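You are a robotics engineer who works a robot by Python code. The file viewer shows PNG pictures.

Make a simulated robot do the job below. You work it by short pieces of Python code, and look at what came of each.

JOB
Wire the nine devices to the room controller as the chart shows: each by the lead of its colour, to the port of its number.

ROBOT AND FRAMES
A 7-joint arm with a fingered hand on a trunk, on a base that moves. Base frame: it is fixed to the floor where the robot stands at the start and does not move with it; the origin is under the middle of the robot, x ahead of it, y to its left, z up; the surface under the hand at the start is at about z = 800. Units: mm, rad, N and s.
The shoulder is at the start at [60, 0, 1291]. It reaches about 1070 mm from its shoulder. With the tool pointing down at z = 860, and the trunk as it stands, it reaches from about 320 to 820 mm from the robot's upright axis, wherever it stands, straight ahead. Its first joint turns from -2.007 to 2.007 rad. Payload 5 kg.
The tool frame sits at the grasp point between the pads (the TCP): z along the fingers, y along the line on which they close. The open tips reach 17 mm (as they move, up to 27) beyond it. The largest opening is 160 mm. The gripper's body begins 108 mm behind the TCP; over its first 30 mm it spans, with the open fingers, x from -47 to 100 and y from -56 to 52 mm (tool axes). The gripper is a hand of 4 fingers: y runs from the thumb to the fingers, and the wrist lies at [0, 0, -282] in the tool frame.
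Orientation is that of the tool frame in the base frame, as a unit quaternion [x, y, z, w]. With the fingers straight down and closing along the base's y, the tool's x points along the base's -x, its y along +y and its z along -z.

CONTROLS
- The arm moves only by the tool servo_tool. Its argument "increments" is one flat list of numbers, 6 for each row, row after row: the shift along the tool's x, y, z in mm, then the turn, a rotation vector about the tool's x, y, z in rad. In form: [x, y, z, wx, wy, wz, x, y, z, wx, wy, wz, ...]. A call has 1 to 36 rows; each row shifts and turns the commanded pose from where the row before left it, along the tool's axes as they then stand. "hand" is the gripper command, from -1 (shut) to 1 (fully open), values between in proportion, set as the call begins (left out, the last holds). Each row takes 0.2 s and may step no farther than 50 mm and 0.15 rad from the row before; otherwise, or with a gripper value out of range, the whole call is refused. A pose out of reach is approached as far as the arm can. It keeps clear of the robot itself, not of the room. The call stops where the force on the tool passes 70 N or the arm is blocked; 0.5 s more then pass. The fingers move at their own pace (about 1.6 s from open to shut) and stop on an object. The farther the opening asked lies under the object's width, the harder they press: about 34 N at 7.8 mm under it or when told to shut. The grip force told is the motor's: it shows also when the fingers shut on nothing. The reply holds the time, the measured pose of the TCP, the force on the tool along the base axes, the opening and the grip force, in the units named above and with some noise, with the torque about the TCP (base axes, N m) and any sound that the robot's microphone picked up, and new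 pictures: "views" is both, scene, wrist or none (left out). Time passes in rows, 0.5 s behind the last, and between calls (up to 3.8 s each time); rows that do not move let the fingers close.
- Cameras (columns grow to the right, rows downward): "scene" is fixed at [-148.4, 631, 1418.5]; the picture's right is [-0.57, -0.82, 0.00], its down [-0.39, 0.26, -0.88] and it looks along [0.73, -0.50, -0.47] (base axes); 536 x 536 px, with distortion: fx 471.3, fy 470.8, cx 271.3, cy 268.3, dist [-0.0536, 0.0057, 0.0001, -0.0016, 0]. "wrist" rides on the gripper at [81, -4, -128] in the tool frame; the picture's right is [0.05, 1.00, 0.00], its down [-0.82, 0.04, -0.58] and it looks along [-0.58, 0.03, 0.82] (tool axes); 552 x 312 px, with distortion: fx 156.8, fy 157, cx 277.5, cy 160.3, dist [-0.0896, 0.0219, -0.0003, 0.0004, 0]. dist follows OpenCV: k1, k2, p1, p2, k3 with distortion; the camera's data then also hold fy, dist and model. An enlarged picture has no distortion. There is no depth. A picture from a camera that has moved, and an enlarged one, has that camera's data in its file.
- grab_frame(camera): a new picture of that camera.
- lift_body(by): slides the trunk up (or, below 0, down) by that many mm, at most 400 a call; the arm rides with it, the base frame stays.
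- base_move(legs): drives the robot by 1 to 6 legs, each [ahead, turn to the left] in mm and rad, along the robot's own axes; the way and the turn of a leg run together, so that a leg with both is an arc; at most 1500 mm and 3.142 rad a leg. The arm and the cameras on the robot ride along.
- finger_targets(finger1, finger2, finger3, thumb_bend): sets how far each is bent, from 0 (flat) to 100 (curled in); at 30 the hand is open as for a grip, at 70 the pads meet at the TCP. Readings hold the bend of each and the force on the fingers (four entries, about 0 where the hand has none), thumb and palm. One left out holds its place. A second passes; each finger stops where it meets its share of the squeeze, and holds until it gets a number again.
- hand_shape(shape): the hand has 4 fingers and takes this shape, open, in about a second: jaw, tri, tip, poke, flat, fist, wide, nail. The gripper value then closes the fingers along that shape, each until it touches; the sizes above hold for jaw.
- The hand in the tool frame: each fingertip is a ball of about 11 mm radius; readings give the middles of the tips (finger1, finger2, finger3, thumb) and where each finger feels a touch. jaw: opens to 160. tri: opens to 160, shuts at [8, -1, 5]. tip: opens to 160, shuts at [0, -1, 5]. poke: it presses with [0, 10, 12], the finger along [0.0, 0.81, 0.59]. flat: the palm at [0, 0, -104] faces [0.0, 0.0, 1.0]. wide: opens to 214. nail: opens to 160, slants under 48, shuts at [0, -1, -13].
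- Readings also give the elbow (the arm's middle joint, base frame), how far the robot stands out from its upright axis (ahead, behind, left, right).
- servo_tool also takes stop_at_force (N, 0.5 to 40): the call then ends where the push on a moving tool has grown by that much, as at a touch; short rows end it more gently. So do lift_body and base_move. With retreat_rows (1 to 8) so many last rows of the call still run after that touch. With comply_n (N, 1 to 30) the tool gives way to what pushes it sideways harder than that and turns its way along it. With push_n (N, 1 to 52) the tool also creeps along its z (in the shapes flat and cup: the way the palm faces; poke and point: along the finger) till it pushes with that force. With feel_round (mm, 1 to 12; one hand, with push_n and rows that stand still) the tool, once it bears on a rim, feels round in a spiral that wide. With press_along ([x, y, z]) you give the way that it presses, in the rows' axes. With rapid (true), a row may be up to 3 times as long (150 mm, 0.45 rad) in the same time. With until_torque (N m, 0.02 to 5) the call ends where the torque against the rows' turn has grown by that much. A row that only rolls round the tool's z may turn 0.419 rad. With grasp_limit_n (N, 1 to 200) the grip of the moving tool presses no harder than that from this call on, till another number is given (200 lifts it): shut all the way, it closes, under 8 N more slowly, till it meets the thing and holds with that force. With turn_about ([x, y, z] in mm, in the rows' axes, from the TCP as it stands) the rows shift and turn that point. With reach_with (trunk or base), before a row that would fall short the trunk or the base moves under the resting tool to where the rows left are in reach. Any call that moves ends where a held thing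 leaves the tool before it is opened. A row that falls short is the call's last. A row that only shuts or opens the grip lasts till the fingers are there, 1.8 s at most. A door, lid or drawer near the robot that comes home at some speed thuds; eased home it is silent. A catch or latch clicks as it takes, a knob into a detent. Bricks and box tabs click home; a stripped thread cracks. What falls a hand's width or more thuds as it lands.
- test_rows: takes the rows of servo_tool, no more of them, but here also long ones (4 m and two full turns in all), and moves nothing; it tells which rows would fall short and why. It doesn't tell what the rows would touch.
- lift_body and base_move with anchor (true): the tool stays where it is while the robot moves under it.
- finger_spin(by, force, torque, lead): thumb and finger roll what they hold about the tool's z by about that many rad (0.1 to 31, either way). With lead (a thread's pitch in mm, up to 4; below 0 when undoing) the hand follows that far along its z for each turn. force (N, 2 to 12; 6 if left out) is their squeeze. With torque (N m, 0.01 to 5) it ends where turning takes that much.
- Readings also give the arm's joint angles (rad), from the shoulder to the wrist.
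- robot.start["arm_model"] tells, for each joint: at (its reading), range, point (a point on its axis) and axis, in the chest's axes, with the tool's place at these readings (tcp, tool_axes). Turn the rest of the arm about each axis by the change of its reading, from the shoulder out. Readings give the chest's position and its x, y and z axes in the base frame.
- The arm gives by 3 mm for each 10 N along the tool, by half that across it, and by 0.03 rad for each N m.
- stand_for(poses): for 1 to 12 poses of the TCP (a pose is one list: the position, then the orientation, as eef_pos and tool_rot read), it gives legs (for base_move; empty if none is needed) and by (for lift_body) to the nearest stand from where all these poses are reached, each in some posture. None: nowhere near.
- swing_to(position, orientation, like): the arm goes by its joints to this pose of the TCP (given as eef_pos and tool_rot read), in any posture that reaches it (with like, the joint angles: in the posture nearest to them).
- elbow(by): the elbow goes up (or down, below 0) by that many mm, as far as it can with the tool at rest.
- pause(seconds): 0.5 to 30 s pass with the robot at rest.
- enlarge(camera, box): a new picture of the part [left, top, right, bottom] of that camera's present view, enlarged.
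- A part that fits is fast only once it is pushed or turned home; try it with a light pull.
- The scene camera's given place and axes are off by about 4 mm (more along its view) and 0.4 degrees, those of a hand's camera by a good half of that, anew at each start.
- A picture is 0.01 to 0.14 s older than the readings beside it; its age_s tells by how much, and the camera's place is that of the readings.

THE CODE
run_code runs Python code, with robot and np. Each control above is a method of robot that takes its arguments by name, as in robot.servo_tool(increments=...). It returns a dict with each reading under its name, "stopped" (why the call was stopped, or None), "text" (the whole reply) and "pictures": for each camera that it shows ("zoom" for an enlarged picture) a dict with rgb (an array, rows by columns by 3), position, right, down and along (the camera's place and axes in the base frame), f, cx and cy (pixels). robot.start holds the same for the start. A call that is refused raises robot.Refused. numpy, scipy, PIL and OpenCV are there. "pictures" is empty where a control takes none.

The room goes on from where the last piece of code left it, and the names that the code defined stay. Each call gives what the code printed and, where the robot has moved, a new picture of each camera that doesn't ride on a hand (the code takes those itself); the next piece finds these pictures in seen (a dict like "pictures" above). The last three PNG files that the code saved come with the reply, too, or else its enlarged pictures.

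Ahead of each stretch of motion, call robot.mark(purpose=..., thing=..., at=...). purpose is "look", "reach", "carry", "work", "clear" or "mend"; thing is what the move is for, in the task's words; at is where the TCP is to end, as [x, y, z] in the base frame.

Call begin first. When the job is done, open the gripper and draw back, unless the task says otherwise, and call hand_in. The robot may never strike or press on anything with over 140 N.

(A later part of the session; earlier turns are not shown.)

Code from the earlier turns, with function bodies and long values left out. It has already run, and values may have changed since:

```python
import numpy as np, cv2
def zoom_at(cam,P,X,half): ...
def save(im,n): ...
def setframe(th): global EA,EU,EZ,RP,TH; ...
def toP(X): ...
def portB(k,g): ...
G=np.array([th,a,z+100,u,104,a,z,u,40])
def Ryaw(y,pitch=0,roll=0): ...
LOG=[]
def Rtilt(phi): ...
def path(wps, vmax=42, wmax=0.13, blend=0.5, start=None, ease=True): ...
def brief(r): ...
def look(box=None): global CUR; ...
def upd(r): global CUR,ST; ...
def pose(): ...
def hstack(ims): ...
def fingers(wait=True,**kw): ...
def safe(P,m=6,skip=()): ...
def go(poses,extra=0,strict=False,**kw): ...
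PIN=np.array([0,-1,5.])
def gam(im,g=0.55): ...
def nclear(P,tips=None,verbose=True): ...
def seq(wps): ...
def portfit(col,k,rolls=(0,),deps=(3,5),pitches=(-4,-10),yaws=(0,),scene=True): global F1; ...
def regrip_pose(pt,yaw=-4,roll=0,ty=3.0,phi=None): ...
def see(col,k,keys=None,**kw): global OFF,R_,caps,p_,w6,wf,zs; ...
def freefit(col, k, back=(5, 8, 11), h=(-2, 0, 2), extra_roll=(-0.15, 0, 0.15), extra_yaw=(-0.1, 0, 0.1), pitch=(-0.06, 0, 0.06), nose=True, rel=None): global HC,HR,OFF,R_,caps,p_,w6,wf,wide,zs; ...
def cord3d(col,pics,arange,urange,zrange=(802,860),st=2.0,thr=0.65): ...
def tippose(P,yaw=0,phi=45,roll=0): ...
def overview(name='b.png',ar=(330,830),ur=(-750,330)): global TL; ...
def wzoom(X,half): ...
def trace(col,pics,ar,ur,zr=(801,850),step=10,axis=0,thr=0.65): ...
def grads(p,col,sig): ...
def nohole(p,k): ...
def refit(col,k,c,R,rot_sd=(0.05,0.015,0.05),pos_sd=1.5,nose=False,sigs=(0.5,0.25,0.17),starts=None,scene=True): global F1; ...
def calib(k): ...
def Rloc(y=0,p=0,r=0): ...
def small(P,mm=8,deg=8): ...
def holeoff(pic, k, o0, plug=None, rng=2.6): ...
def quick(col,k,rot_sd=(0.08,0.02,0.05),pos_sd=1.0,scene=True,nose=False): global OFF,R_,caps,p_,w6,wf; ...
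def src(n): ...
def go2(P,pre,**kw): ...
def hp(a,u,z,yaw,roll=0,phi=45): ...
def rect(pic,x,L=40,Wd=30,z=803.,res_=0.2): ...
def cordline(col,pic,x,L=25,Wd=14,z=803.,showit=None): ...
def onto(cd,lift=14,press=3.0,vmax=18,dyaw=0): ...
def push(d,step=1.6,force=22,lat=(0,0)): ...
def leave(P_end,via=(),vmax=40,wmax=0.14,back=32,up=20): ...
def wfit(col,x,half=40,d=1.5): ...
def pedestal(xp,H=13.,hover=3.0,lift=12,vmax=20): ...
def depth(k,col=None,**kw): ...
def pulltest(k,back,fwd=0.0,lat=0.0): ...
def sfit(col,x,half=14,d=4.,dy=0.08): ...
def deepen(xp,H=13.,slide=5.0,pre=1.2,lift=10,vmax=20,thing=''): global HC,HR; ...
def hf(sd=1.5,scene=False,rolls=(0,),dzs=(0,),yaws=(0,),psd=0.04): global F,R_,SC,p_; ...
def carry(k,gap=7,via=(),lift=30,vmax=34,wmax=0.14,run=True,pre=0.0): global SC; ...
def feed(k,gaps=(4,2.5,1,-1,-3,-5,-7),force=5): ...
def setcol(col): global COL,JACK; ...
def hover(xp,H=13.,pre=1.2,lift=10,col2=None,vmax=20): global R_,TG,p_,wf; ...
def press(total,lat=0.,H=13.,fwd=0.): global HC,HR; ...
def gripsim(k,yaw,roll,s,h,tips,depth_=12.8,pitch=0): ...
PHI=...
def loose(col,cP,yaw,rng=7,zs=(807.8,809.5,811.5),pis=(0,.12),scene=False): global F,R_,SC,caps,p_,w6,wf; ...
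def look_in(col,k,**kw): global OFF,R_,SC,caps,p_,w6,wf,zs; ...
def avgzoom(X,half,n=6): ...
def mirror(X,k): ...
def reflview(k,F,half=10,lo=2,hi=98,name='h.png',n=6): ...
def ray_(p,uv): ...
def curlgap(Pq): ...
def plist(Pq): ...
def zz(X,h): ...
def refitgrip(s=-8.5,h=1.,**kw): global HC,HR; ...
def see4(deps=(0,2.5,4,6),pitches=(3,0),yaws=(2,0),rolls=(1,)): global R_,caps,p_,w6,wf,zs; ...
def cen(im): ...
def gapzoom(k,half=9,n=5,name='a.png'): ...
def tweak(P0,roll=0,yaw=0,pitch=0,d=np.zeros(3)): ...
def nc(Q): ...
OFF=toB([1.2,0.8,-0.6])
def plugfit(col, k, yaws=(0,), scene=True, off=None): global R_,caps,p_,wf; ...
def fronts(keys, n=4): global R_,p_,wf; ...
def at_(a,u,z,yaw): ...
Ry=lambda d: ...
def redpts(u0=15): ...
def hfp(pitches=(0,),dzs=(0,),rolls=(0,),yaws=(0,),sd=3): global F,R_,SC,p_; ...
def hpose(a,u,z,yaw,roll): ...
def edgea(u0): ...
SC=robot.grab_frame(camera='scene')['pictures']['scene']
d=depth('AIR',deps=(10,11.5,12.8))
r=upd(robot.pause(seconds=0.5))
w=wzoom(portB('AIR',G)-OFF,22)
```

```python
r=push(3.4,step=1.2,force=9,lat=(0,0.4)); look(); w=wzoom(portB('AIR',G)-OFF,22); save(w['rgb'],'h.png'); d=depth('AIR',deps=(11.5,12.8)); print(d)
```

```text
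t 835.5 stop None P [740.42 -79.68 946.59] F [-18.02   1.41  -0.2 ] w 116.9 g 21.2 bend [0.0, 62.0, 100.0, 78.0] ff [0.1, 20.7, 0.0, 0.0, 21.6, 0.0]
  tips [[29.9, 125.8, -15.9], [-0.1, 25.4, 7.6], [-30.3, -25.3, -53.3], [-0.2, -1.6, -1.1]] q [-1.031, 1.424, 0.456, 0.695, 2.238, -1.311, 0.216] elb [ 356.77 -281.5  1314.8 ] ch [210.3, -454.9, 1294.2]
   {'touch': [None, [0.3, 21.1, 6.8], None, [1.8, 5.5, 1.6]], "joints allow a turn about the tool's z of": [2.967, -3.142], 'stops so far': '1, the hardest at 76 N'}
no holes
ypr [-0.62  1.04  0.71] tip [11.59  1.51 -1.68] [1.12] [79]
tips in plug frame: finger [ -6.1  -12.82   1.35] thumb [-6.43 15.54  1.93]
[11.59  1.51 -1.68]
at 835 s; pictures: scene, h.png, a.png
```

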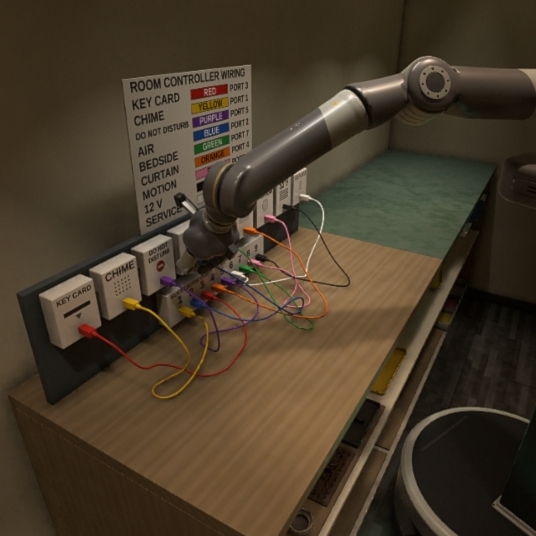

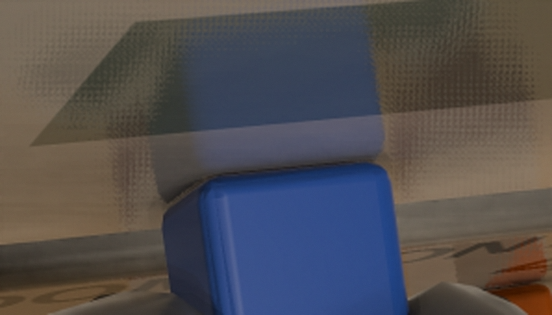

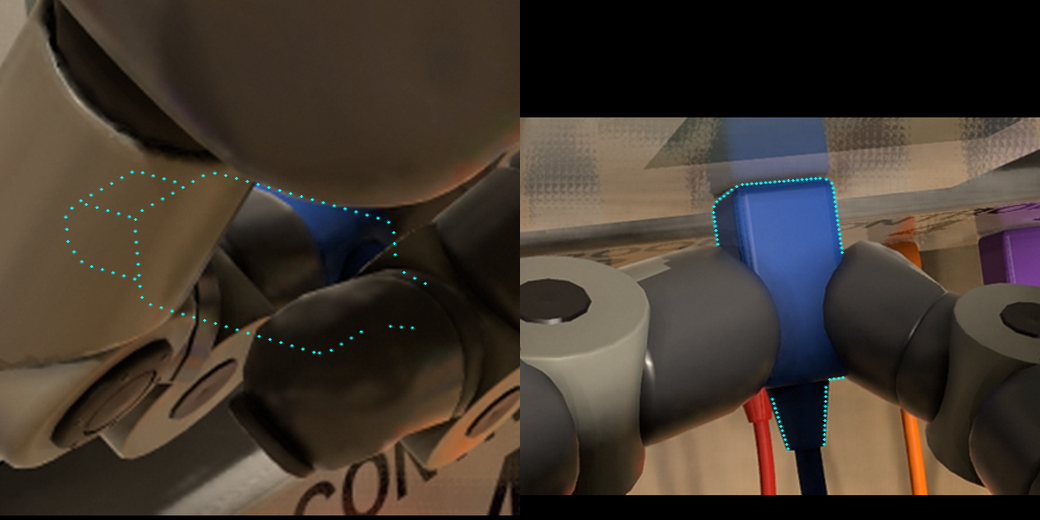

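```python
p0,R0=pose(); print(toP(p0))
r=go([(p0-EA*d_,R0) for d_ in (4.5,8.5,11,12.5)],extra=2); print('pull',toP(np.array(r['mean force'])))
look(); w=wzoom(portB('AIR',G)-OFF,22); save(w['rgb'],'h.png'); d=depth('AIR',deps=(9,11.5,12.8)); print(d)
```

```text
[740.42 -79.68 946.59]
t 837.1 stop None P [738.48 -87.31 947.39] F [ 0.75 -7.32  2.1 ] w 130.8 g 11.2 bend [0.0, 68.0, 100.0, 67.0] ff [0.1, 14.4, 0.1, 0.0, 7.1, 0.0]
  tips [[29.9, 125.8, -15.9], [-0.3, 15.6, 6.7], [-30.3, -25.3, -53.3], [-0.1, -15.1, 2.7]] q [-1.023, 1.391, 0.442, 0.768, 2.218, -1.295, 0.257] elb [ 361.28 -288.6  1328.  ] ch [211.6, -455.0, 1293.7]
   {'mean force': [2.95, -7.72, 0.92], 'touch': [None, [-0.3, 11.4, 5.1], None, [-1.3, -5.1, 4.9]], "joints allow a turn about the tool's z of": [2.967, -3.316], 'stops so far': '1, the hardest at 76 N'}
pull [-0.62 -8.24  0.92]
no holes
ypr [-7.07  0.54 -0.83] tip [11.58  0.23 -0.86] [1.2] [74]
tips in plug frame: finger [ -5.62 -13.39  -0.13] thumb [-5.76 17.42 -3.18]
[11.58  0.23 -0.86]
at 837 s; pictures: scene, h.png, a.png
```

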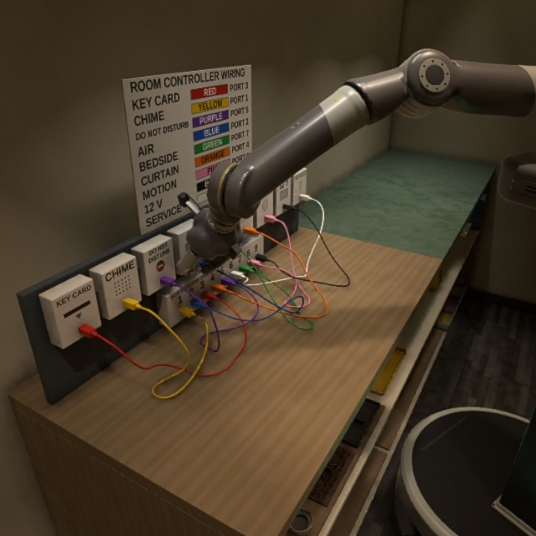

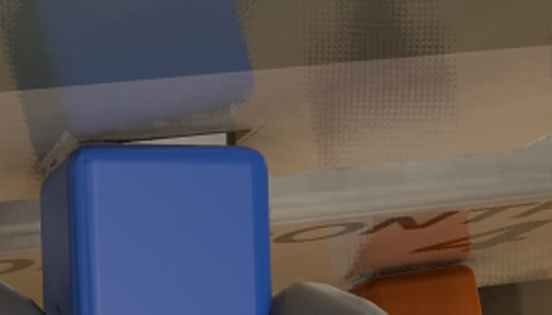

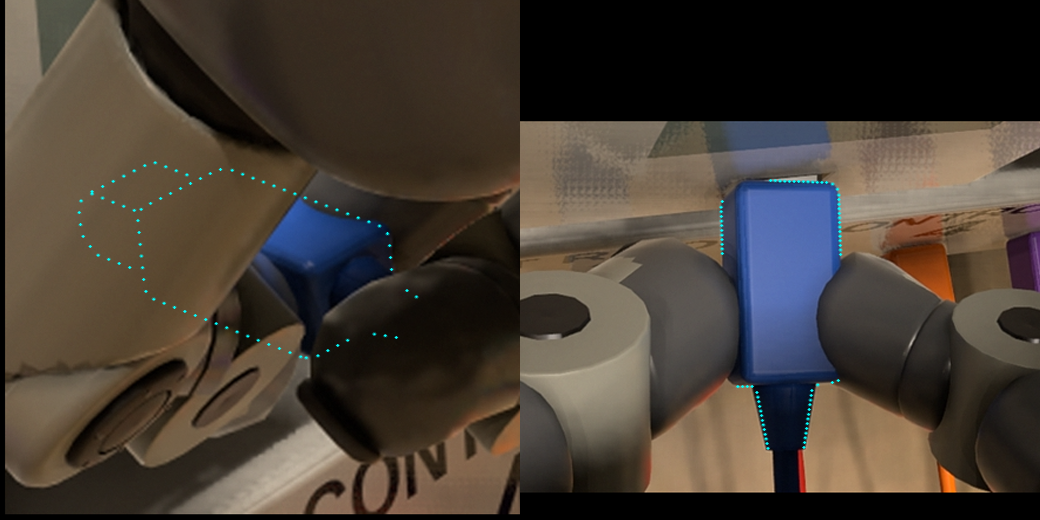

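```python
robot.mark(purpose='mend',thing='blue plug in AIR',at=[float(v) for v in pose()[0]-EU*2.5])
p0,R0=pose()
r=go([(p0-EU*d_,R0) for d_ in (3,5.5,7)],extra=2); print('force',toP(np.array(r['mean force'])))
look(); w=wzoom(portB('AIR',G)-OFF,22); save(w['rgb'],'h.png'); d=depth('AIR',deps=(9,11.5,12.8),yaws=(-6,-2,2)); print(d)
```

```text
t 838.2 stop None P [736.82 -88.   948.27] F [-1.03  5.57  2.6 ] w 130.0 g 14.9 bend [0.0, 66.0, 100.0, 70.0] ff [0.1, 12.8, 0.0, 0.1, 17.5, 0.0]
  tips [[29.9, 125.8, -15.9], [-0.3, 16.7, 6.6], [-30.3, -25.3, -53.3], [0.1, -12.6, 8.4]] q [-1.012, 1.372, 0.442, 0.806, 2.204, -1.267, 0.26] elb [ 362.16 -291.67 1332.6 ] ch [210.9, -453.7, 1294.5]
   {'mean force': [-2.39, 4.36, 2.69], 'touch': [None, [-0.2, 12.6, 6.1], None, [0.1, -4.3, 10.8]], "joints allow a turn about the tool's z of": [2.967, -3.316], 'stops so far': '1, the hardest at 76 N'}
force [-0.3   4.96  2.69]
no holes
ypr [-5.45  2.32 -3.58] tip [10.59 -1.29 -0.88] [1.19] [80]
tips in plug frame: finger [ -6.74 -12.66  -0.78] thumb [-2.61 15.91 -6.13]
[10.59 -1.29 -0.88]
at 838 s; pictures: scene, h.png, a.png
```

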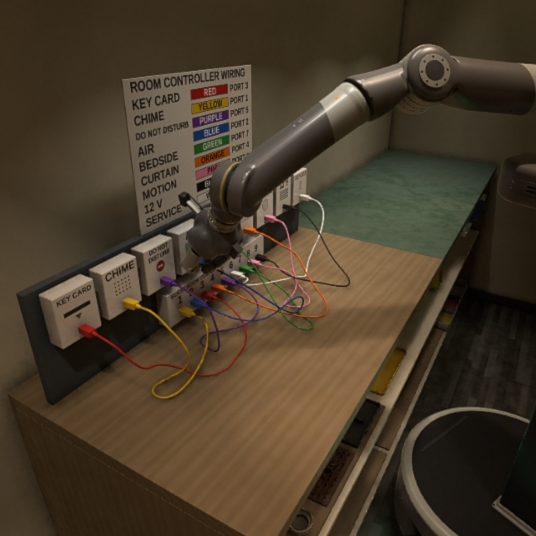

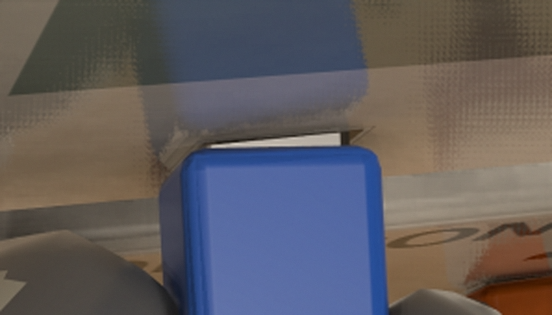

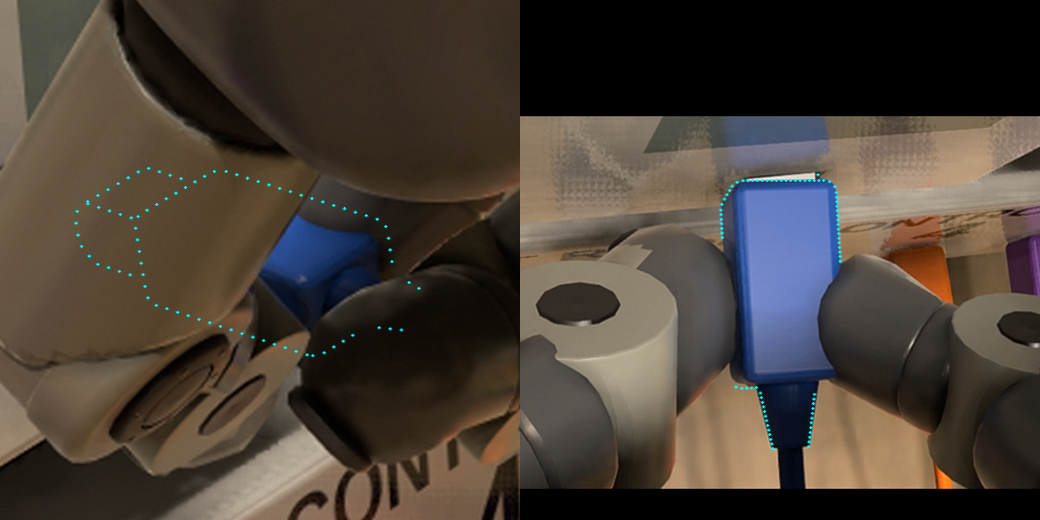

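```python
r=fingers(finger2=63,thumb_bend=64.5,wait=False)
look(); w=wzoom(portB('AIR',G)-OFF,22); save(w['rgb'],'h.png'); d=depth('AIR',deps=(9,11,12.5),yaws=(-4,0,3),pitches=(-3,0,3)); print(d)
```

```text
t 839.5 stop None P [737.18 -88.8  947.71] F [-2.12  0.67  0.5 ] w 142.1 g 1.3 bend [0.0, 63.0, 100.0, 70.0] ff [0.0, 0.0, 0.1, 0.1, 2.3, 0.0]
  tips [[29.9, 125.8, -15.9], [-0.7, 24.5, 7.6], [-30.3, -25.3, -53.3], [-0.8, -25.4, 10.6]] q [-1.012, 1.374, 0.442, 0.805, 2.21, -1.274, 0.262] elb [ 360.62 -290.94 1332.4 ] ch [211.1, -453.9, 1294.4]
   {'mean force': [-2.5, -0.23, 0.75], 'touch': [None, None, None, [8.3, -31.3, 25.4]], 'stops so far': '1, the hardest at 76 N'}
no holes
ypr [-2.81  0.53 -0.86] tip [12.64 -0.74 -0.25] [1.04] [116]
tips in plug frame: finger [ -9.73 -20.34   0.28] thumb [ -1.37  27.41 -11.94]
[12.64 -0.74 -0.25]
at 839 s; pictures: scene, h.png, a.png
```

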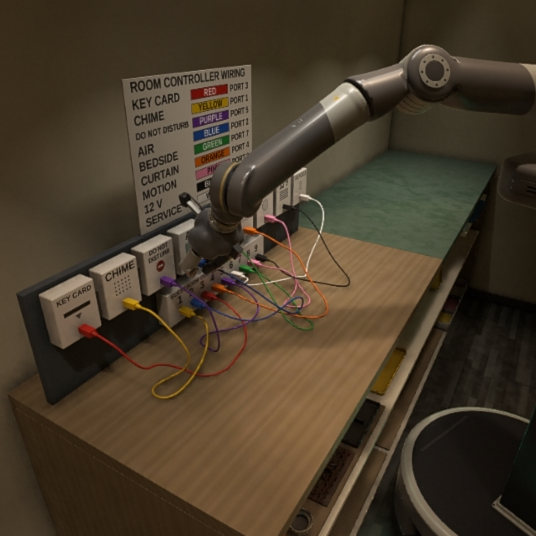

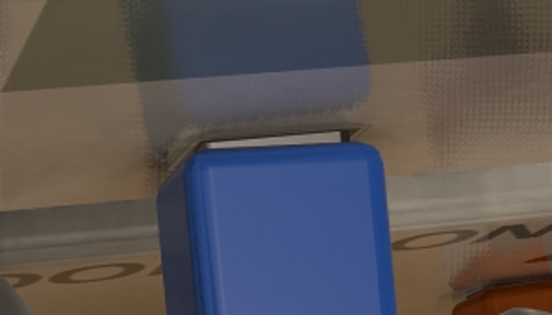

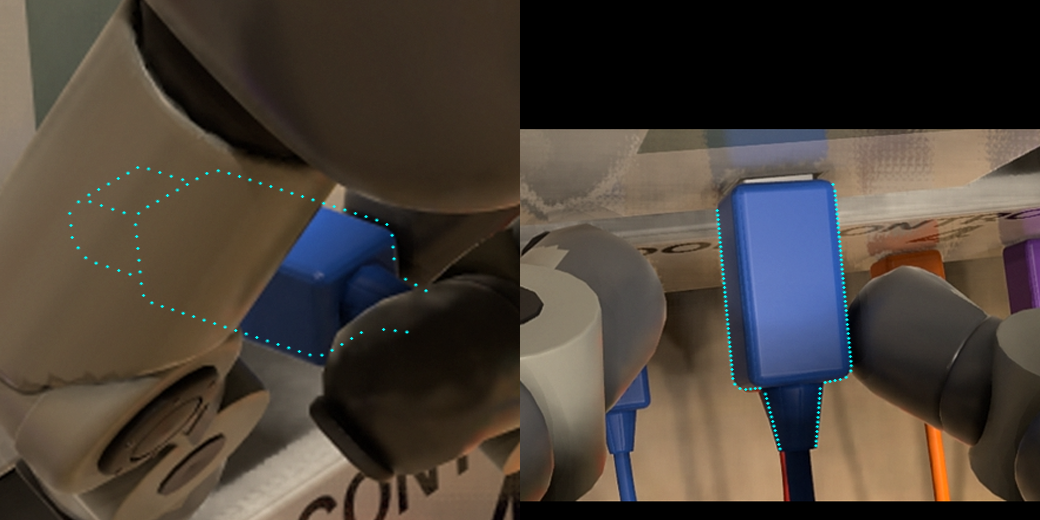

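```python
print(PIN)
R1=Ryaw(np.radians(-4))@Rtilt(PHI); pin=np.array([0,-2.,5.5])
tgt=portB('AIR',G)-EA*(1.2+15+27)+EU*0.8-OFF
p1=tgt-R1@pin; p0,R0=pose(); print(toP(p0),toP(p1))
P=safe(path([(p0-EA*9,R0),(p1,R1)],vmax=9,wmax=0.09),m=1); print(len(P),nclear((p1+EA*9,R1)))
robot.mark(purpose='mend',thing='blue plug in AIR',at=[float(v) for v in p1])
r=go(P); d=depth('AIR',deps=(11,12.5),yaws=(-3,0),pitches=(-3,0,3),scene=False); print(d); save(cv2.resize(look()['rgb'],None,fx=2,fy=2,interpolation=cv2.INTER_CUBIC),'w.png')
```

```text
[ 0. -1.  5.]
[737.18 -88.8  947.71] [715.15 -96.14 949.81]
{'board': (36.1, 'thtip', 0), 'ctrl': (26.9, 'thtip', 0), 'dev': (6.1, 'thtip', 0)}
6 {}
t 841.0 stop None P [716.93 -98.78 948.17] F [ 0.14 -0.18 -0.5 ] w 140.5 g 0.1 bend [0.0, 63.0, 100.0, 64.0] ff [0.0, 0.0, 0.0, 0.0, 0.0, 0.0]
  tips [[29.9, 125.8, -15.9], [0.3, 24.3, 5.7], [-30.3, -25.3, -53.3], [0.0, -24.6, 4.3]] q [-0.991, 1.136, 0.279, 1.346, 1.723, -0.838, 0.717] elb [ 354.16 -312.88 1423.8 ] ch [211.4, -454.1, 1294.4]
   {"joints allow a turn about the tool's z of": [2.967, -3.665], 'stops so far': '1, the hardest at 76 N'}
no holes
ypr [ 0.83  0.07 -0.78] tip [12.78 -0.01 -0.15] [1.14] [117]
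tips in plug frame: finger [-28.26 -27.27  -1.77] thumb [-25.36  21.55  -0.52]
[12.78 -0.01 -0.15]
at 841 s; pictures: scene, a.png, w.png
```

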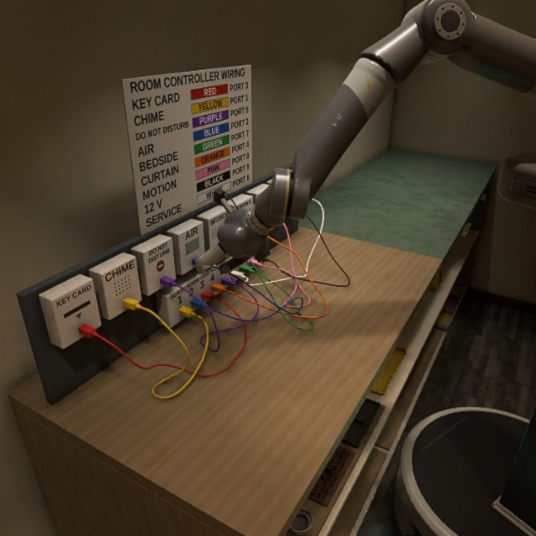

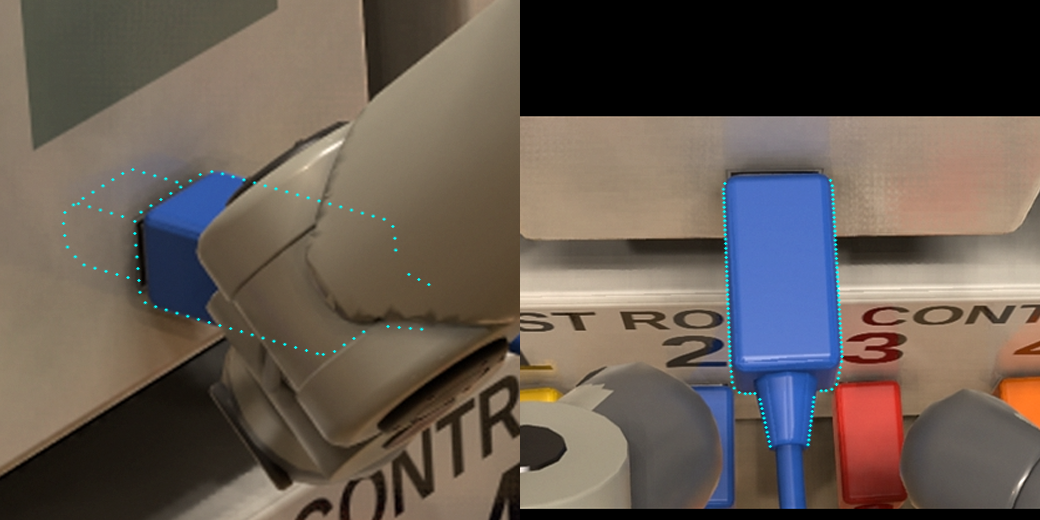

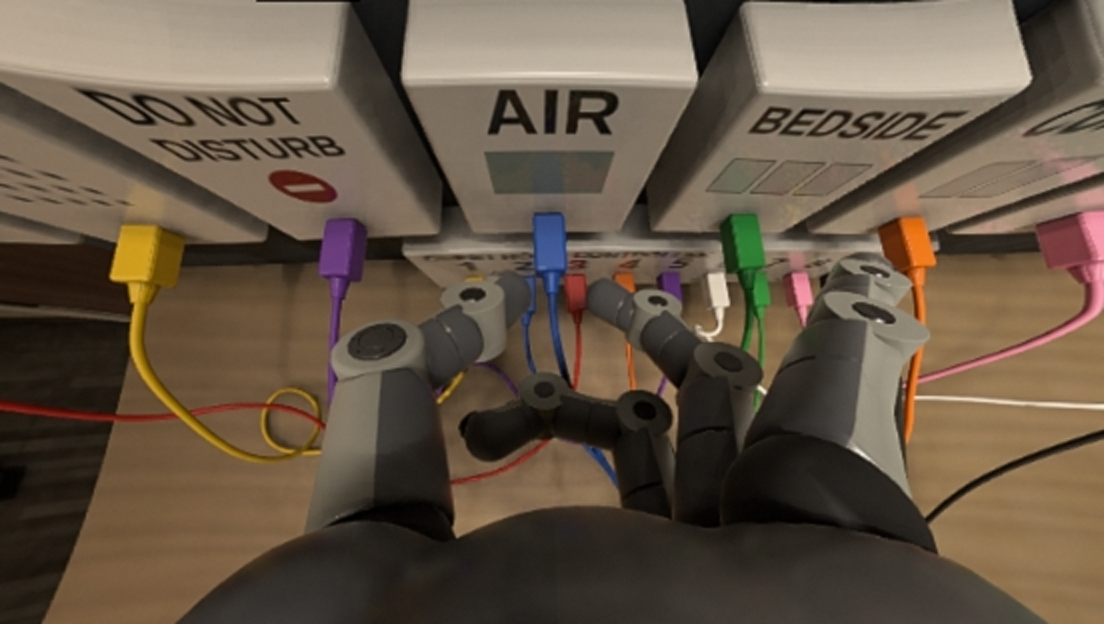

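```python
p0,R0=pose(); r=go([(p0-EA*1.8+EU*2.0+EZ*1.4,R0)])
r=fingers(finger2=72,thumb_bend=71,wait=False)
d=depth('AIR',deps=(11,12.5),yaws=(-2,2),pitches=(-2,2),scene=False); print(d)
```

```text
t 841.5 stop None P [714.85 -95.35 951.31] F [-0.75 -0.42  0.6 ] w 140.5 g 0.1 bend [0.0, 63.0, 100.0, 64.0] ff [0.0, 0.0, 0.0, 0.0, 0.1, 0.0]
  tips [[29.9, 125.8, -15.9], [0.3, 24.3, 5.7], [-30.3, -25.3, -53.3], [0.0, -24.6, 4.3]] q [-0.993, 1.136, 0.283, 1.342, 1.733, -0.843, 0.71] elb [ 356.15 -314.04 1422.4 ] ch [211.2, -454.0, 1294.5]
   {"joints allow a turn about the tool's z of": [2.967, -3.665], 'stops so far': '1, the hardest at 76 N'}
t 843.3 stop None P [715.36 -95.28 951.22] F [ 2.15 -0.13 -0.1 ] w 129.5 g 8.8 bend [0.0, 71.0, 100.0, 37.0] ff [0.0, 9.2, 0.1, 0.1, 7.9, 0.1]
  tips [[29.9, 125.8, -15.9], [-0.1, 9.8, 4.0], [-30.3, -25.3, -53.3], [-0.2, -14.0, 4.4]] q [-0.993, 1.136, 0.283, 1.34, 1.733, -0.845, 0.71] elb [ 356.15 -314.04 1422.4 ] ch [212.1, -454.4, 1292.8]
   {'mean force': [0.35, 0.51, 0.02], 'touch': [None, [0.7, 2.0, 6.8], None, [0.9, -4.3, 8.2]], 'stops so far': '1, the hardest at 76 N'}
no holes
ypr [ 0.46  2.2  -0.47] tip [11.73  1.11 -0.11] [1.19] [113]
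tips in plug frame: finger [-29.03 -10.71   0.3 ] thumb [-26.91  13.     0.08]
[11.73  1.11 -0.11]
at 843 s; pictures: scene, a.png
```

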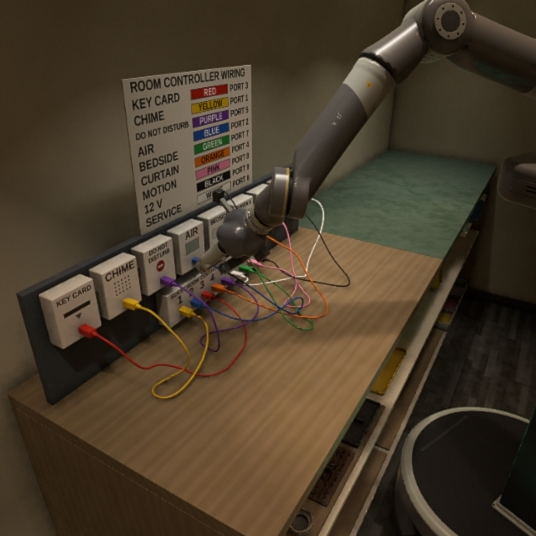

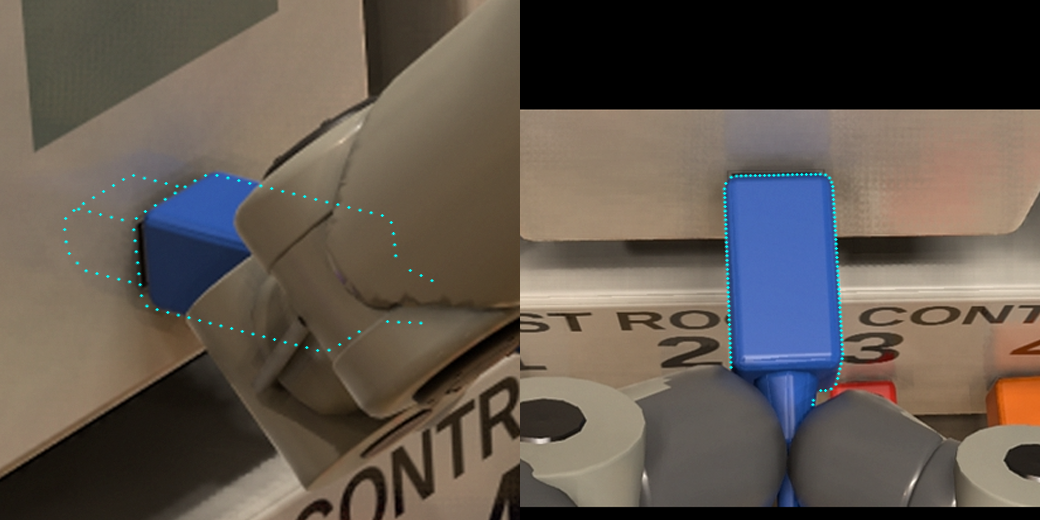

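```python
robot.mark(purpose='work',thing='blue plug into AIR',at=[float(v) for v in pose()[0]+EA*5])
r=push(13,force=16); d=depth('AIR',deps=(11.5,12.8),yaws=(-2,2),pitches=(-2,2),scene=False); print(d)
```

```text
t 845.3 stop None P [718.37 -94.   950.72] F [-15.03  -0.22   0.3 ] w 126.8 g 12.4 bend [0.0, 70.0, 100.0, 37.0] ff [0.0, 13.9, 0.0, 0.1, 11.3, 0.0]
  tips [[29.9, 125.8, -15.9], [-0.3, 11.9, 5.2], [-30.3, -25.3, -53.3], [0.5, -11.0, 3.1]] q [-0.986, 1.148, 0.293, 1.314, 1.751, -0.84, 0.674] elb [ 353.26 -312.68 1419.6 ] ch [209.6, -456.0, 1293.6]
   {'touch': [None, [0.2, 5.5, 7.5], None, [3.8, -3.7, 12.9]], "joints allow a turn about the tool's z of": [2.967, -3.665], 'stops so far': '1, the hardest at 76 N'}
no holes
ypr [-0.99  2.24  2.02] tip [12.14 -1.17 -0.37] [1.22] [83]
tips in plug frame: finger [-25.54 -10.68  -0.41] thumb [-25.37  12.3    0.74]
[12.14 -1.17 -0.37]
at 845 s; pictures: scene, a.png
```

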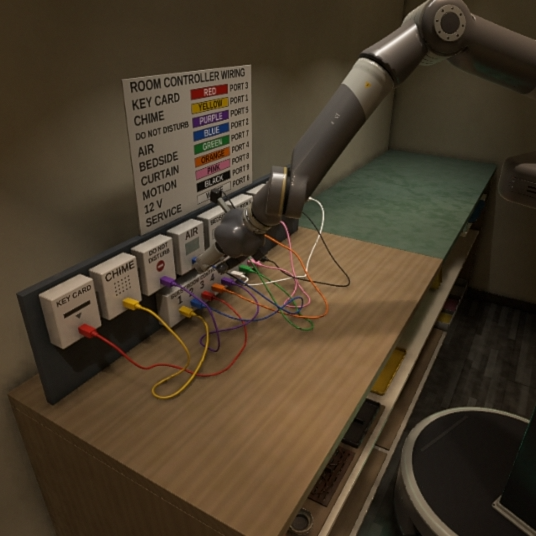

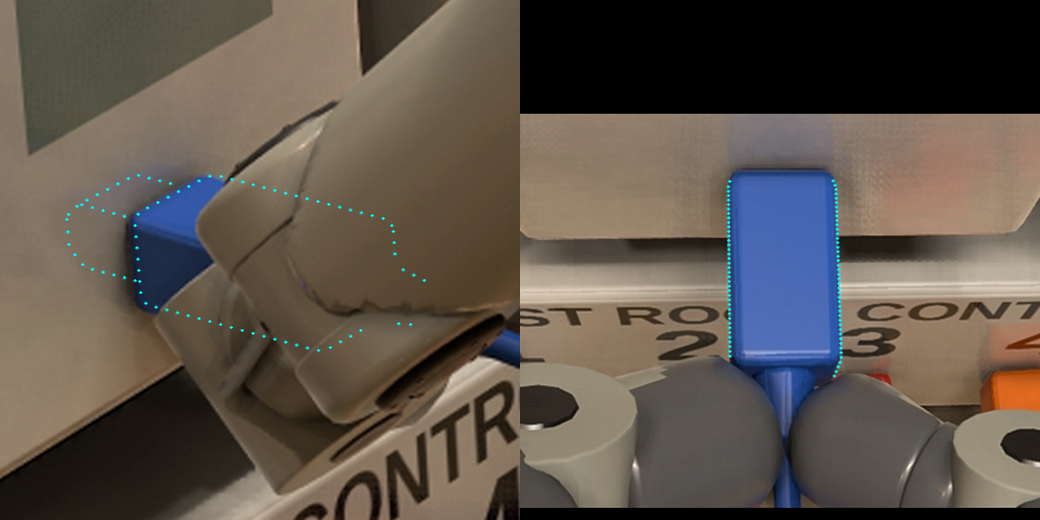

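```python
def gapshot(name='h.png'):
    global SC
    look(); SC=robot.grab_frame(camera='scene')['pictures']['scene']
    w=wzoom(portB('AIR',G)-OFF,22); z=zoom_at('scene',SC,portB('AIR',G)-EA*6,12); return hstack([gam(z['rgb']),w['rgb']])
g0=gapshot()
p0,R0=pose()
r=go([(p0-EA*d_,R0) for d_ in (4,8,11,12.8)],extra=2); print('pull',toP(np.array(r['mean force'])))
g1=gapshot(); save(np.vstack([g0,g1]),'h.png')
```

```text
t 846.8 stop None P [714.94 -93.84 950.06] F [ 3.92  2.46 -0.6 ] w 126.9 g 7.8 bend [0.0, 70.0, 100.0, 38.0] ff [0.1, 6.9, 0.0, 0.0, 8.7, 0.0]
  tips [[29.9, 125.8, -15.9], [-1.1, 11.6, 5.5], [-30.3, -25.3, -53.3], [0.5, -11.0, 3.9]] q [-0.995, 1.136, 0.283, 1.34, 1.73, -0.841, 0.71] elb [ 350.78 -313.72 1416.7 ] ch [213.0, -453.6, 1293.0]
   {'mean force': [2.05, 3.88, -0.42], 'touch': [None, [0.3, 4.0, 8.9], None, [4.6, -5.0, 15.7]], "joints allow a turn about the tool's z of": [2.967, -3.665], 'stops so far': '1, the hardest at 76 N'}
pull [ 3.51  2.64 -0.42]
at 847 s; pictures: scene, h.png
```

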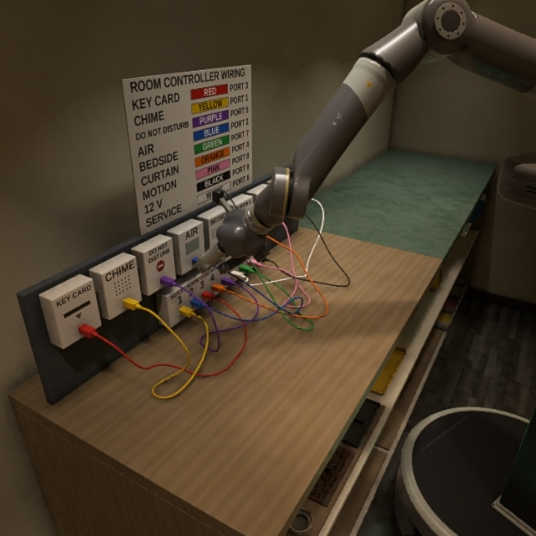

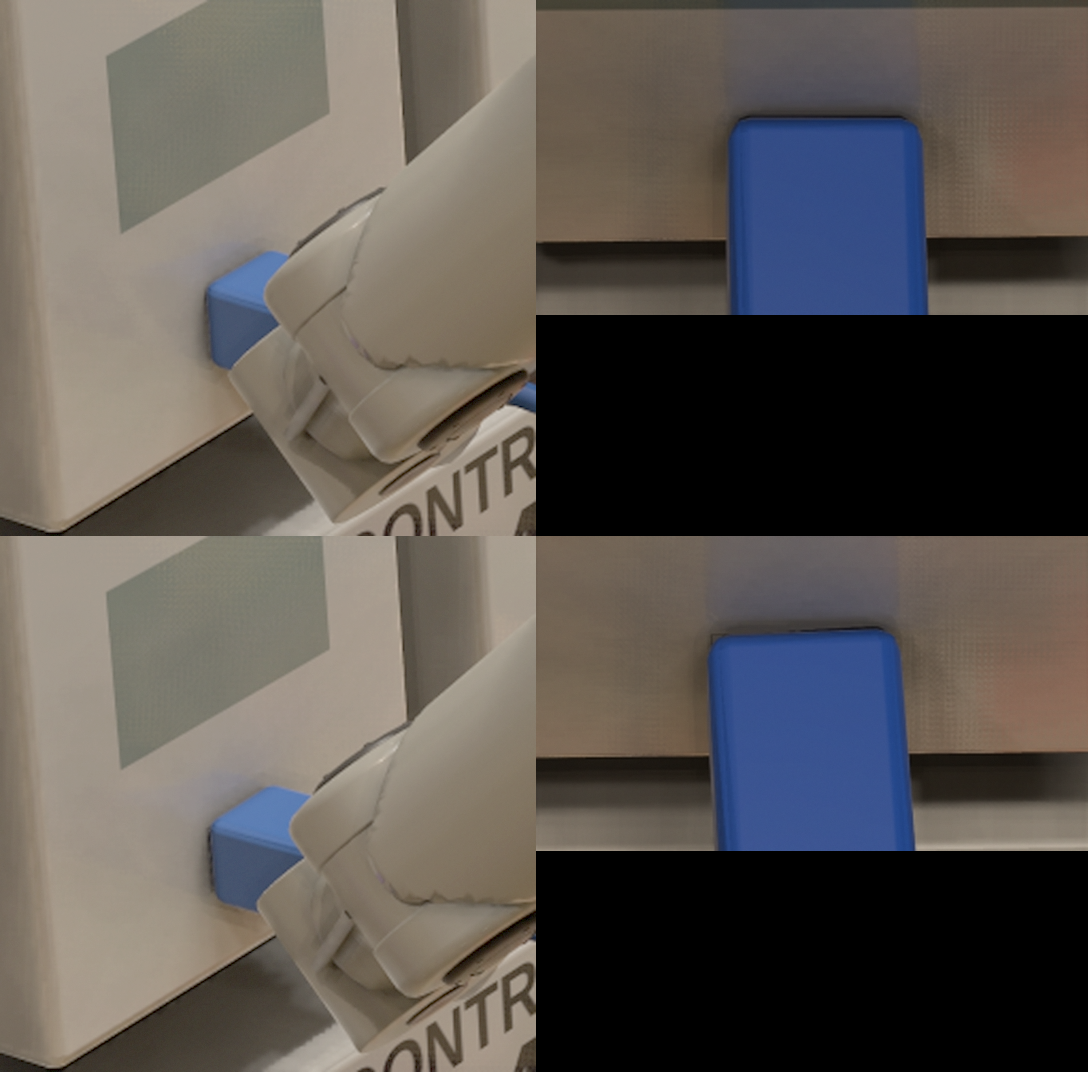

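```python
p0,R0=pose()
r=go([(p0+EU*1.2-EA*0.3,R0),(p0+EU*2.2-EA*0.8,R0)],extra=3); print('pull',toP(np.array(r['mean force'])))
g2=gapshot(); save(np.vstack([g0,g2]),'h.png')
```

```text
t 848.0 stop None P [714.89 -93.38 951.74] F [3.23 1.69 0.4 ] w 126.7 g 7.1 bend [0.0, 69.0, 100.0, 38.0] ff [0.0, 6.5, 0.0, 0.0, 8.1, 0.0]
  tips [[29.9, 125.8, -15.9], [-1.1, 11.6, 5.5], [-30.3, -25.3, -53.3], [0.5, -11.0, 3.9]] q [-0.997, 1.136, 0.284, 1.337, 1.737, -0.846, 0.707] elb [ 351.26 -309.64 1420.  ] ch [213.0, -453.7, 1293.0]
   {'mean force': [3.4, 2.64, -0.32], 'touch': [None, [1.2, 5.2, 8.6], None, [5.5, -5.7, 16.6]], "joints allow a turn about the tool's z of": [2.967, -3.665], 'stops so far': '1, the hardest at 76 N'}
pull [ 4.2   0.94 -0.32]
at 848 s; pictures: scene, h.png
```

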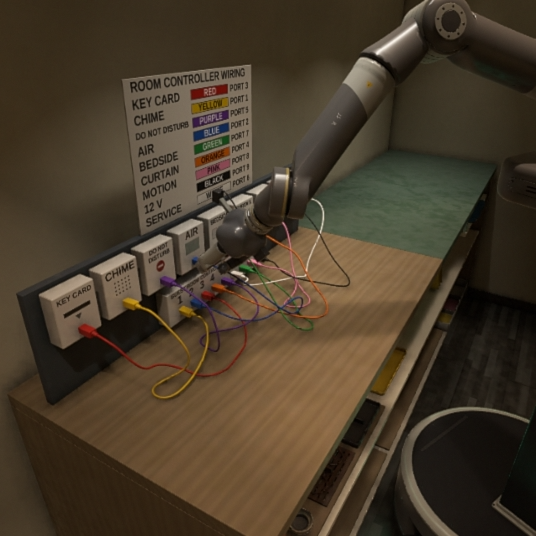

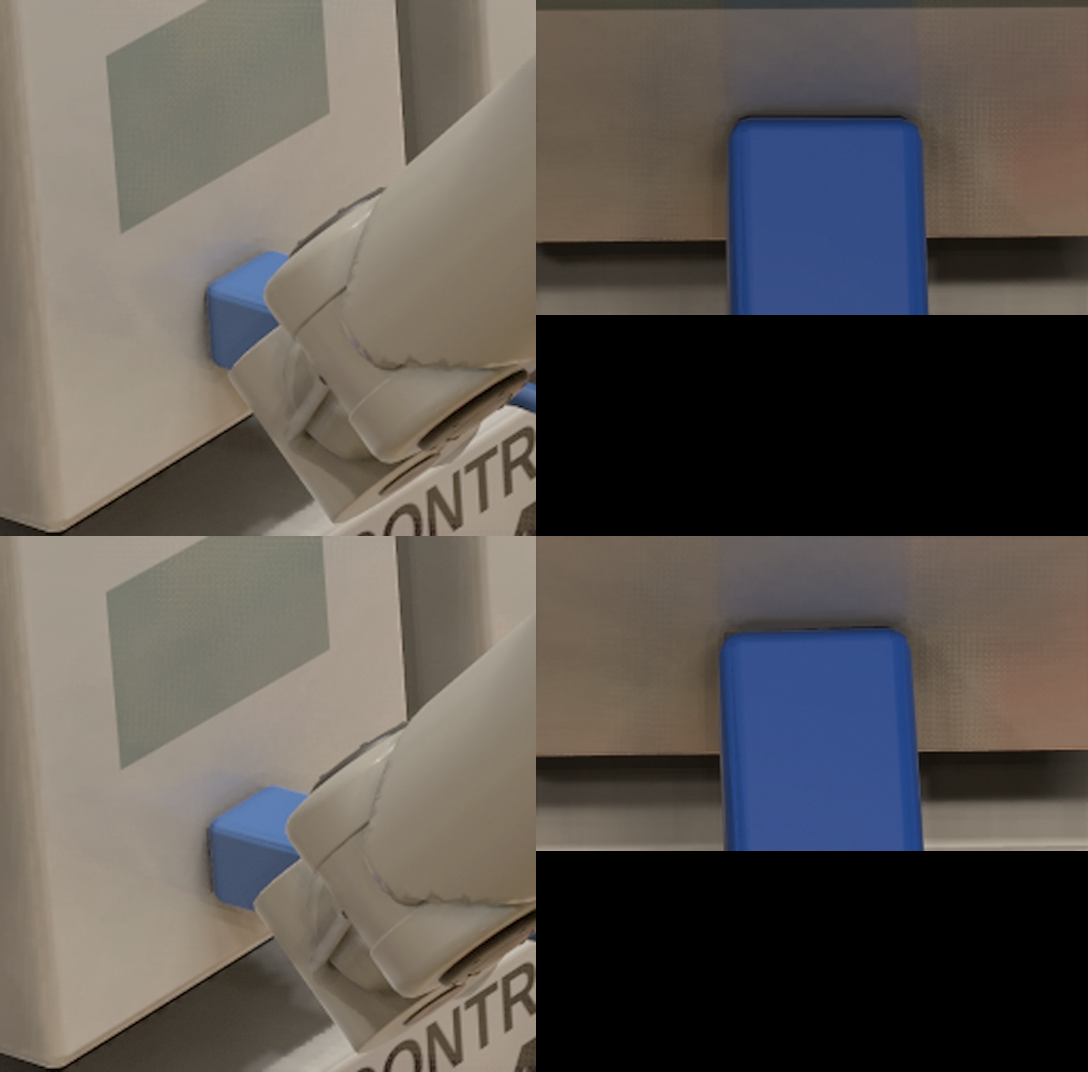

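```python
for i,l in enumerate(LOG):
    if 'heard' in l:
        s=lambda l:'t%.1f P%s F%s'%(l['time'],toP(np.array(l['eef_pos'])).round(1),toP(np.array(l['contact_force'])).round(1))
        print(i,l['heard'],'| before',s(LOG[i-1]),'| now',s(l),'| next',s(LOG[i+1]))
print()
for l in LOG[-14:]: print(s(l),l.get('heard'),l['touch'] if 'touch' in l else '')
```

```text
16 snap | before t28.2 P[ 738.5 -270.5  850.2] F[-10.6   1.5   0.2] | now t29.7 P[ 745.8 -268.9  849.6] F[-14.    1.8  -0.7] | next t30.7 P[ 744.2 -267.9  850.4] F[-0.1 -0.6  0. ]
81 snap | before t122.3 P[ 726.7 -111.9  853.4] F[-1.7  0.4  0.7] | now t124.2 P[ 736.9 -111.   852.9] F[-10.5  -0.3   1.2] | next t125.2 P[ 735.8 -110.5  853.2] F[-0.4  0.2  2.7]
95 snap | before t142.4 P[ 724.8 -358.3  855.9] F[-1.7 -0.1 -0.1] | now t144.6 P[ 736.2 -356.6  857.1] F[-8.  -0.2  1.9] | next t145.4 P[ 737.5 -356.4  858.2] F[-10.5   0.7   1.7]
111 snap | before t168.8 P[ 713.6 -314.6  852.3] F[-1.2  0.9  0.5] | now t170.9 P[ 724.  -309.2  851. ] F[-13.8   5.    0.5] | next t173.1 P[ 720.4 -309.9  851.2] F[ 4.5 -0.6  1.2]
130 snap | before t198.9 P[ 738.9 -394.   949.1] F[-13.9   3.2  -0.9] | now t200.3 P[ 743.  -393.3  949.3] F[-14.1   1.8  -1.4] | next t201.4 P[ 741.4 -391.8  949.4] F[ 1.4  0.4 -1.9]
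139 thud | before t213.5 P[540.5 -41.3 821. ] F[ 1.6 -1.6 10.1] | now t220.4 P[ 716.3 -504.8  954. ] F[ 0.2 -1.2  0.2] | next t221.3 P[ 716.3 -504.5  954.3] F[ 0.4 -0.8  0. ]
158 snap | before t245.8 P[ 736.2 -503.1  948.3] F[-6.   1.8 -0.3] | now t247.6 P[ 741.9 -507.6  947.4] F[-9.4  1.8  0.4] | next t248.6 P[ 740.8 -506.4  946.4] F[ 4.3 -2.  -0.1]
164 pop | before t260.2 P[657.6 -39.2 823.4] F[ 2.5 -1.9  0.2] | now t265.2 P[643.   75.2 833.8] F[-0.7 -0.9  0.1] | next t267.7 P[ 656.3 -238.6  888.2] F[ 0.5 -0.   0.3]
170 thud | before t273.9 P[723.  -39.  824.8] F[ 0.1 -0.3  0.2] | now t276.4 P[672.9 165.9 937.2] F[-1.  -0.9  0.5] | next t277.3 P[672.7 166.4 936.4] F[ 1.   0.6 -0.6]
177 thud | before t286.9 P[722.3 216.8 958.4] F[0.1 0.2 0. ] | now t289.4 P[727.9 217.5 959.2] F[-0.3 -0.1 -0.2] | next t291.2 P[742.2 190.3 836.3] F[-0.1  0.3  0.3]
187 thud | before t307.5 P[539.  297.1 975. ] F[0.3 0.2 0.2] | now t309.6 P[526.2 303.4 989.6] F[-0.3  1.6  0.8] | next t310.5 P[525.9 303.3 989.9] F[ 0.2 -0.8  0.3]
206 snap | before t345.3 P[743.5 231.5 949.4] F[-14.7  -0.9   0.4] | now t346.2 P[747.9 231.5 948.4] F[-15.6  -0.4  -1. ] | next t347.5 P[745.6 230.7 949.6] F[ 0.2  2.1 -1. ]
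223 snap | before t369.6 P[ 733.6 -103.3  845.3] F[-3.9  0.5  0.1] | now t371.2 P[ 742.2 -101.1  844.8] F[-10.   -0.3  -1.2] | next t372.5 P[ 741.5 -102.8  845.1] F[ 4.7 -0.8 -0.7]
238 snap | before t394.8 P[ 728.3 -608.6  949.2] F[-3.8 -0.4 -0.4] | now t396.3 P[ 734.9 -609.7  948.9] F[-12.5   0.8   1.5] | next t397.3 P[ 734.  -607.9  950.4] F[ 1.6 -3.9  0.7]
255 snap | before t437.7 P[732.8 128.5 946.5] F[-3.3  0.   1.1] | now t439.3 P[743.4 130.4 946.5] F[-9.6 -0.8 -1.5] | next t440.6 P[741.8 127.9 947.4] F[ 3.4  1.7 -0.1]
298 snap | before t502.8 P[ 746.5 -219.2  844.7] F[-10.7  -0.5  -0.6] | now t503.6 P[ 748.1 -219.   845.1] F[-12.2   0.9  -0.4] | next t504.6 P[ 748.  -218.9  846.5] F[ 0.7 -0.1 -0.7]
326 snap | before t541.8 P[731.5 -63.2 845.8] F[-1.7 -0.4  0.4] | now t544.0 P[742.2 -63.5 845.5] F[-7.5  0.4 -0.3] | next t545.1 P[740.8 -62.3 848.3] F[ 3.3  0.1 -2.7]
341 snap | before t570.3 P[732.2 -20.9 846.3] F[-0.1  1.   0.5] | now t572.6 P[740.5 -21.9 845.6] F[-8.5  2.9  2.1] | next t574.1 P[737.4 -20.3 848.6] F[-1.8  3.2  4.1]
365 snap | before t607.6 P[ 737.7 -183.6  846.4] F[-10.8  -0.2  -0.3] | now t608.5 P[ 740.8 -184.5  846. ] F[-14.6   1.8  -0.9] | next t609.6 P[ 738.4 -183.9  847.4] F[-0.8  0.7 -1.6]
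381 snap | before t635.9 P[728.8   9.  950.6] F[1.6 0.4 0. ] | now t638.0 P[735.2   9.4 949.7] F[-9.3 -0.4  0.1] | next t639.1 P[734.9   9.  951.4] F[ 2.6  0.3 -0.3]
422 snap | before t704.3 P[ 711.3 -161.7  851.4] F[0.4 0.9 0.2] | now t706.6 P[ 718.5 -154.7  851.6] F[-13.3  -1.3   0.2] | next t708.2 P[ 717.5 -158.   850.9] F[ 4.3 -0.2  0.4]
442 snap | before t745.9 P[ 736.8 -291.2  951.6] F[-2.1 -0.5  1.5] | now t753.6 P[ 744.8 -289.5  951.6] F[-9.5  0.2 -0.2] | next t754.7 P[ 743.8 -291.   949.3] F[ 2.   0.6 -0.2]
460 snap | before t783.3 P[ 732.4 -186.   944.8] F[ 1.6  0.7 -0.2] | now t785.5 P[ 742.  -183.7  943.9] F[-10.    0.7  -0.2] | next t786.9 P[ 740.2 -186.2  944.8] F[ 5.5  1.9 -1.7]

t830.7 P[730.9 -80.3 949. ] F[0.3 0.4 0.1] None [None, [-0.5, 19.7, 6.8], None, [-0.4, 5.3, 1.8]]
t833.0 P[738.1 -80.3 946.9] F[-9.7  0.5  0.5] None [None, [-0.6, 20.5, 6.8], None, [0.8, 3.5, 4.7]]
t834.0 P[741.7 -79.9 947.8] F[-15.2   0.3   2.6] None [None, [0.5, 21.2, 7.3], None, [0.7, 5.2, 3.1]]
t834.5 P[742.  -79.7 947.8] F[-14.2   0.2   2.6] None [None, [0.2, 20.3, 7.7], None, [2.9, 2.9, 8.9]]
t835.5 P[743.5 -79.3 947.5] F[-18.    1.4  -0.2] None [None, [0.3, 21.1, 6.8], None, [1.8, 5.5, 1.6]]
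t837.1 P[739.7 -85.7 947.5] F[ 0.8 -7.3  2.1] None [None, [-0.3, 11.4, 5.1], None, [-1.3, -5.1, 4.9]]
t838.2 P[739.1 -85.  948.4] F[-1.   5.6  2.6] None [None, [-0.2, 12.6, 6.1], None, [0.1, -4.3, 10.8]]
t839.5 P[736.4 -86.5 947.5] F[-2.1  0.7  0.5] None [None, None, None, [8.3, -31.3, 25.4]]
t841.0 P[716.1 -97.3 948.5] F[ 0.1 -0.2 -0.5] None 
t841.5 P[716.2 -93.2 951.5] F[-0.8 -0.4  0.6] None 
t843.3 P[716.8 -93.2 951.4] F[ 2.2 -0.1 -0.1] None [None, [0.7, 2.0, 6.8], None, [0.9, -4.3, 8.2]]
t845.3 P[720.1 -90.2 950.6] F[-15.   -0.2   0.3] None [None, [0.2, 5.5, 7.5], None, [3.8, -3.7, 12.9]]
t846.8 P[716.1 -92.9 951.2] F[ 3.9  2.5 -0.6] None [None, [0.3, 4.0, 8.9], None, [4.6, -5.0, 15.7]]
t848.0 P[716.3 -90.7 951.1] F[3.2 1.7 0.4] None [None, [1.2, 5.2, 8.6], None, [5.5, -5.7, 16.6]]
at 848 s; pictures: none, as the robot has not moved
```

```python
r=push(19,step=2.0,force=27,lat=(-0.8,0)); g3=gapshot(); save(np.vstack([g0,g3]),'h.png')
```

```text
t 850.4 stop None P [719.37 -89.06 951.57] F [-19.98   1.23   0.5 ] w 125.4 g 15.5 bend [0.0, 69.0, 100.0, 37.0] ff [0.0, 14.3, 0.1, 0.0, 16.2, 0.1]
  tips [[29.9, 125.8, -15.9], [-0.4, 14.3, 4.7], [-30.3, -25.3, -53.3], [-0.1, -10.2, 3.1]] q [-0.984, 1.155, 0.297, 1.299, 1.759, -0.838, 0.661] elb [ 354.38 -314.98 1414.3 ] ch [210.4, -455.6, 1293.5]
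   {'touch': [None, [0.6, 6.9, 7.2], None, [6.4, -3.8, 14.3]], "joints allow a turn about the tool's z of": [2.967, -3.665], 'stops so far': '1, the hardest at 76 N'}
at 850 s; pictures: scene, h.png
```

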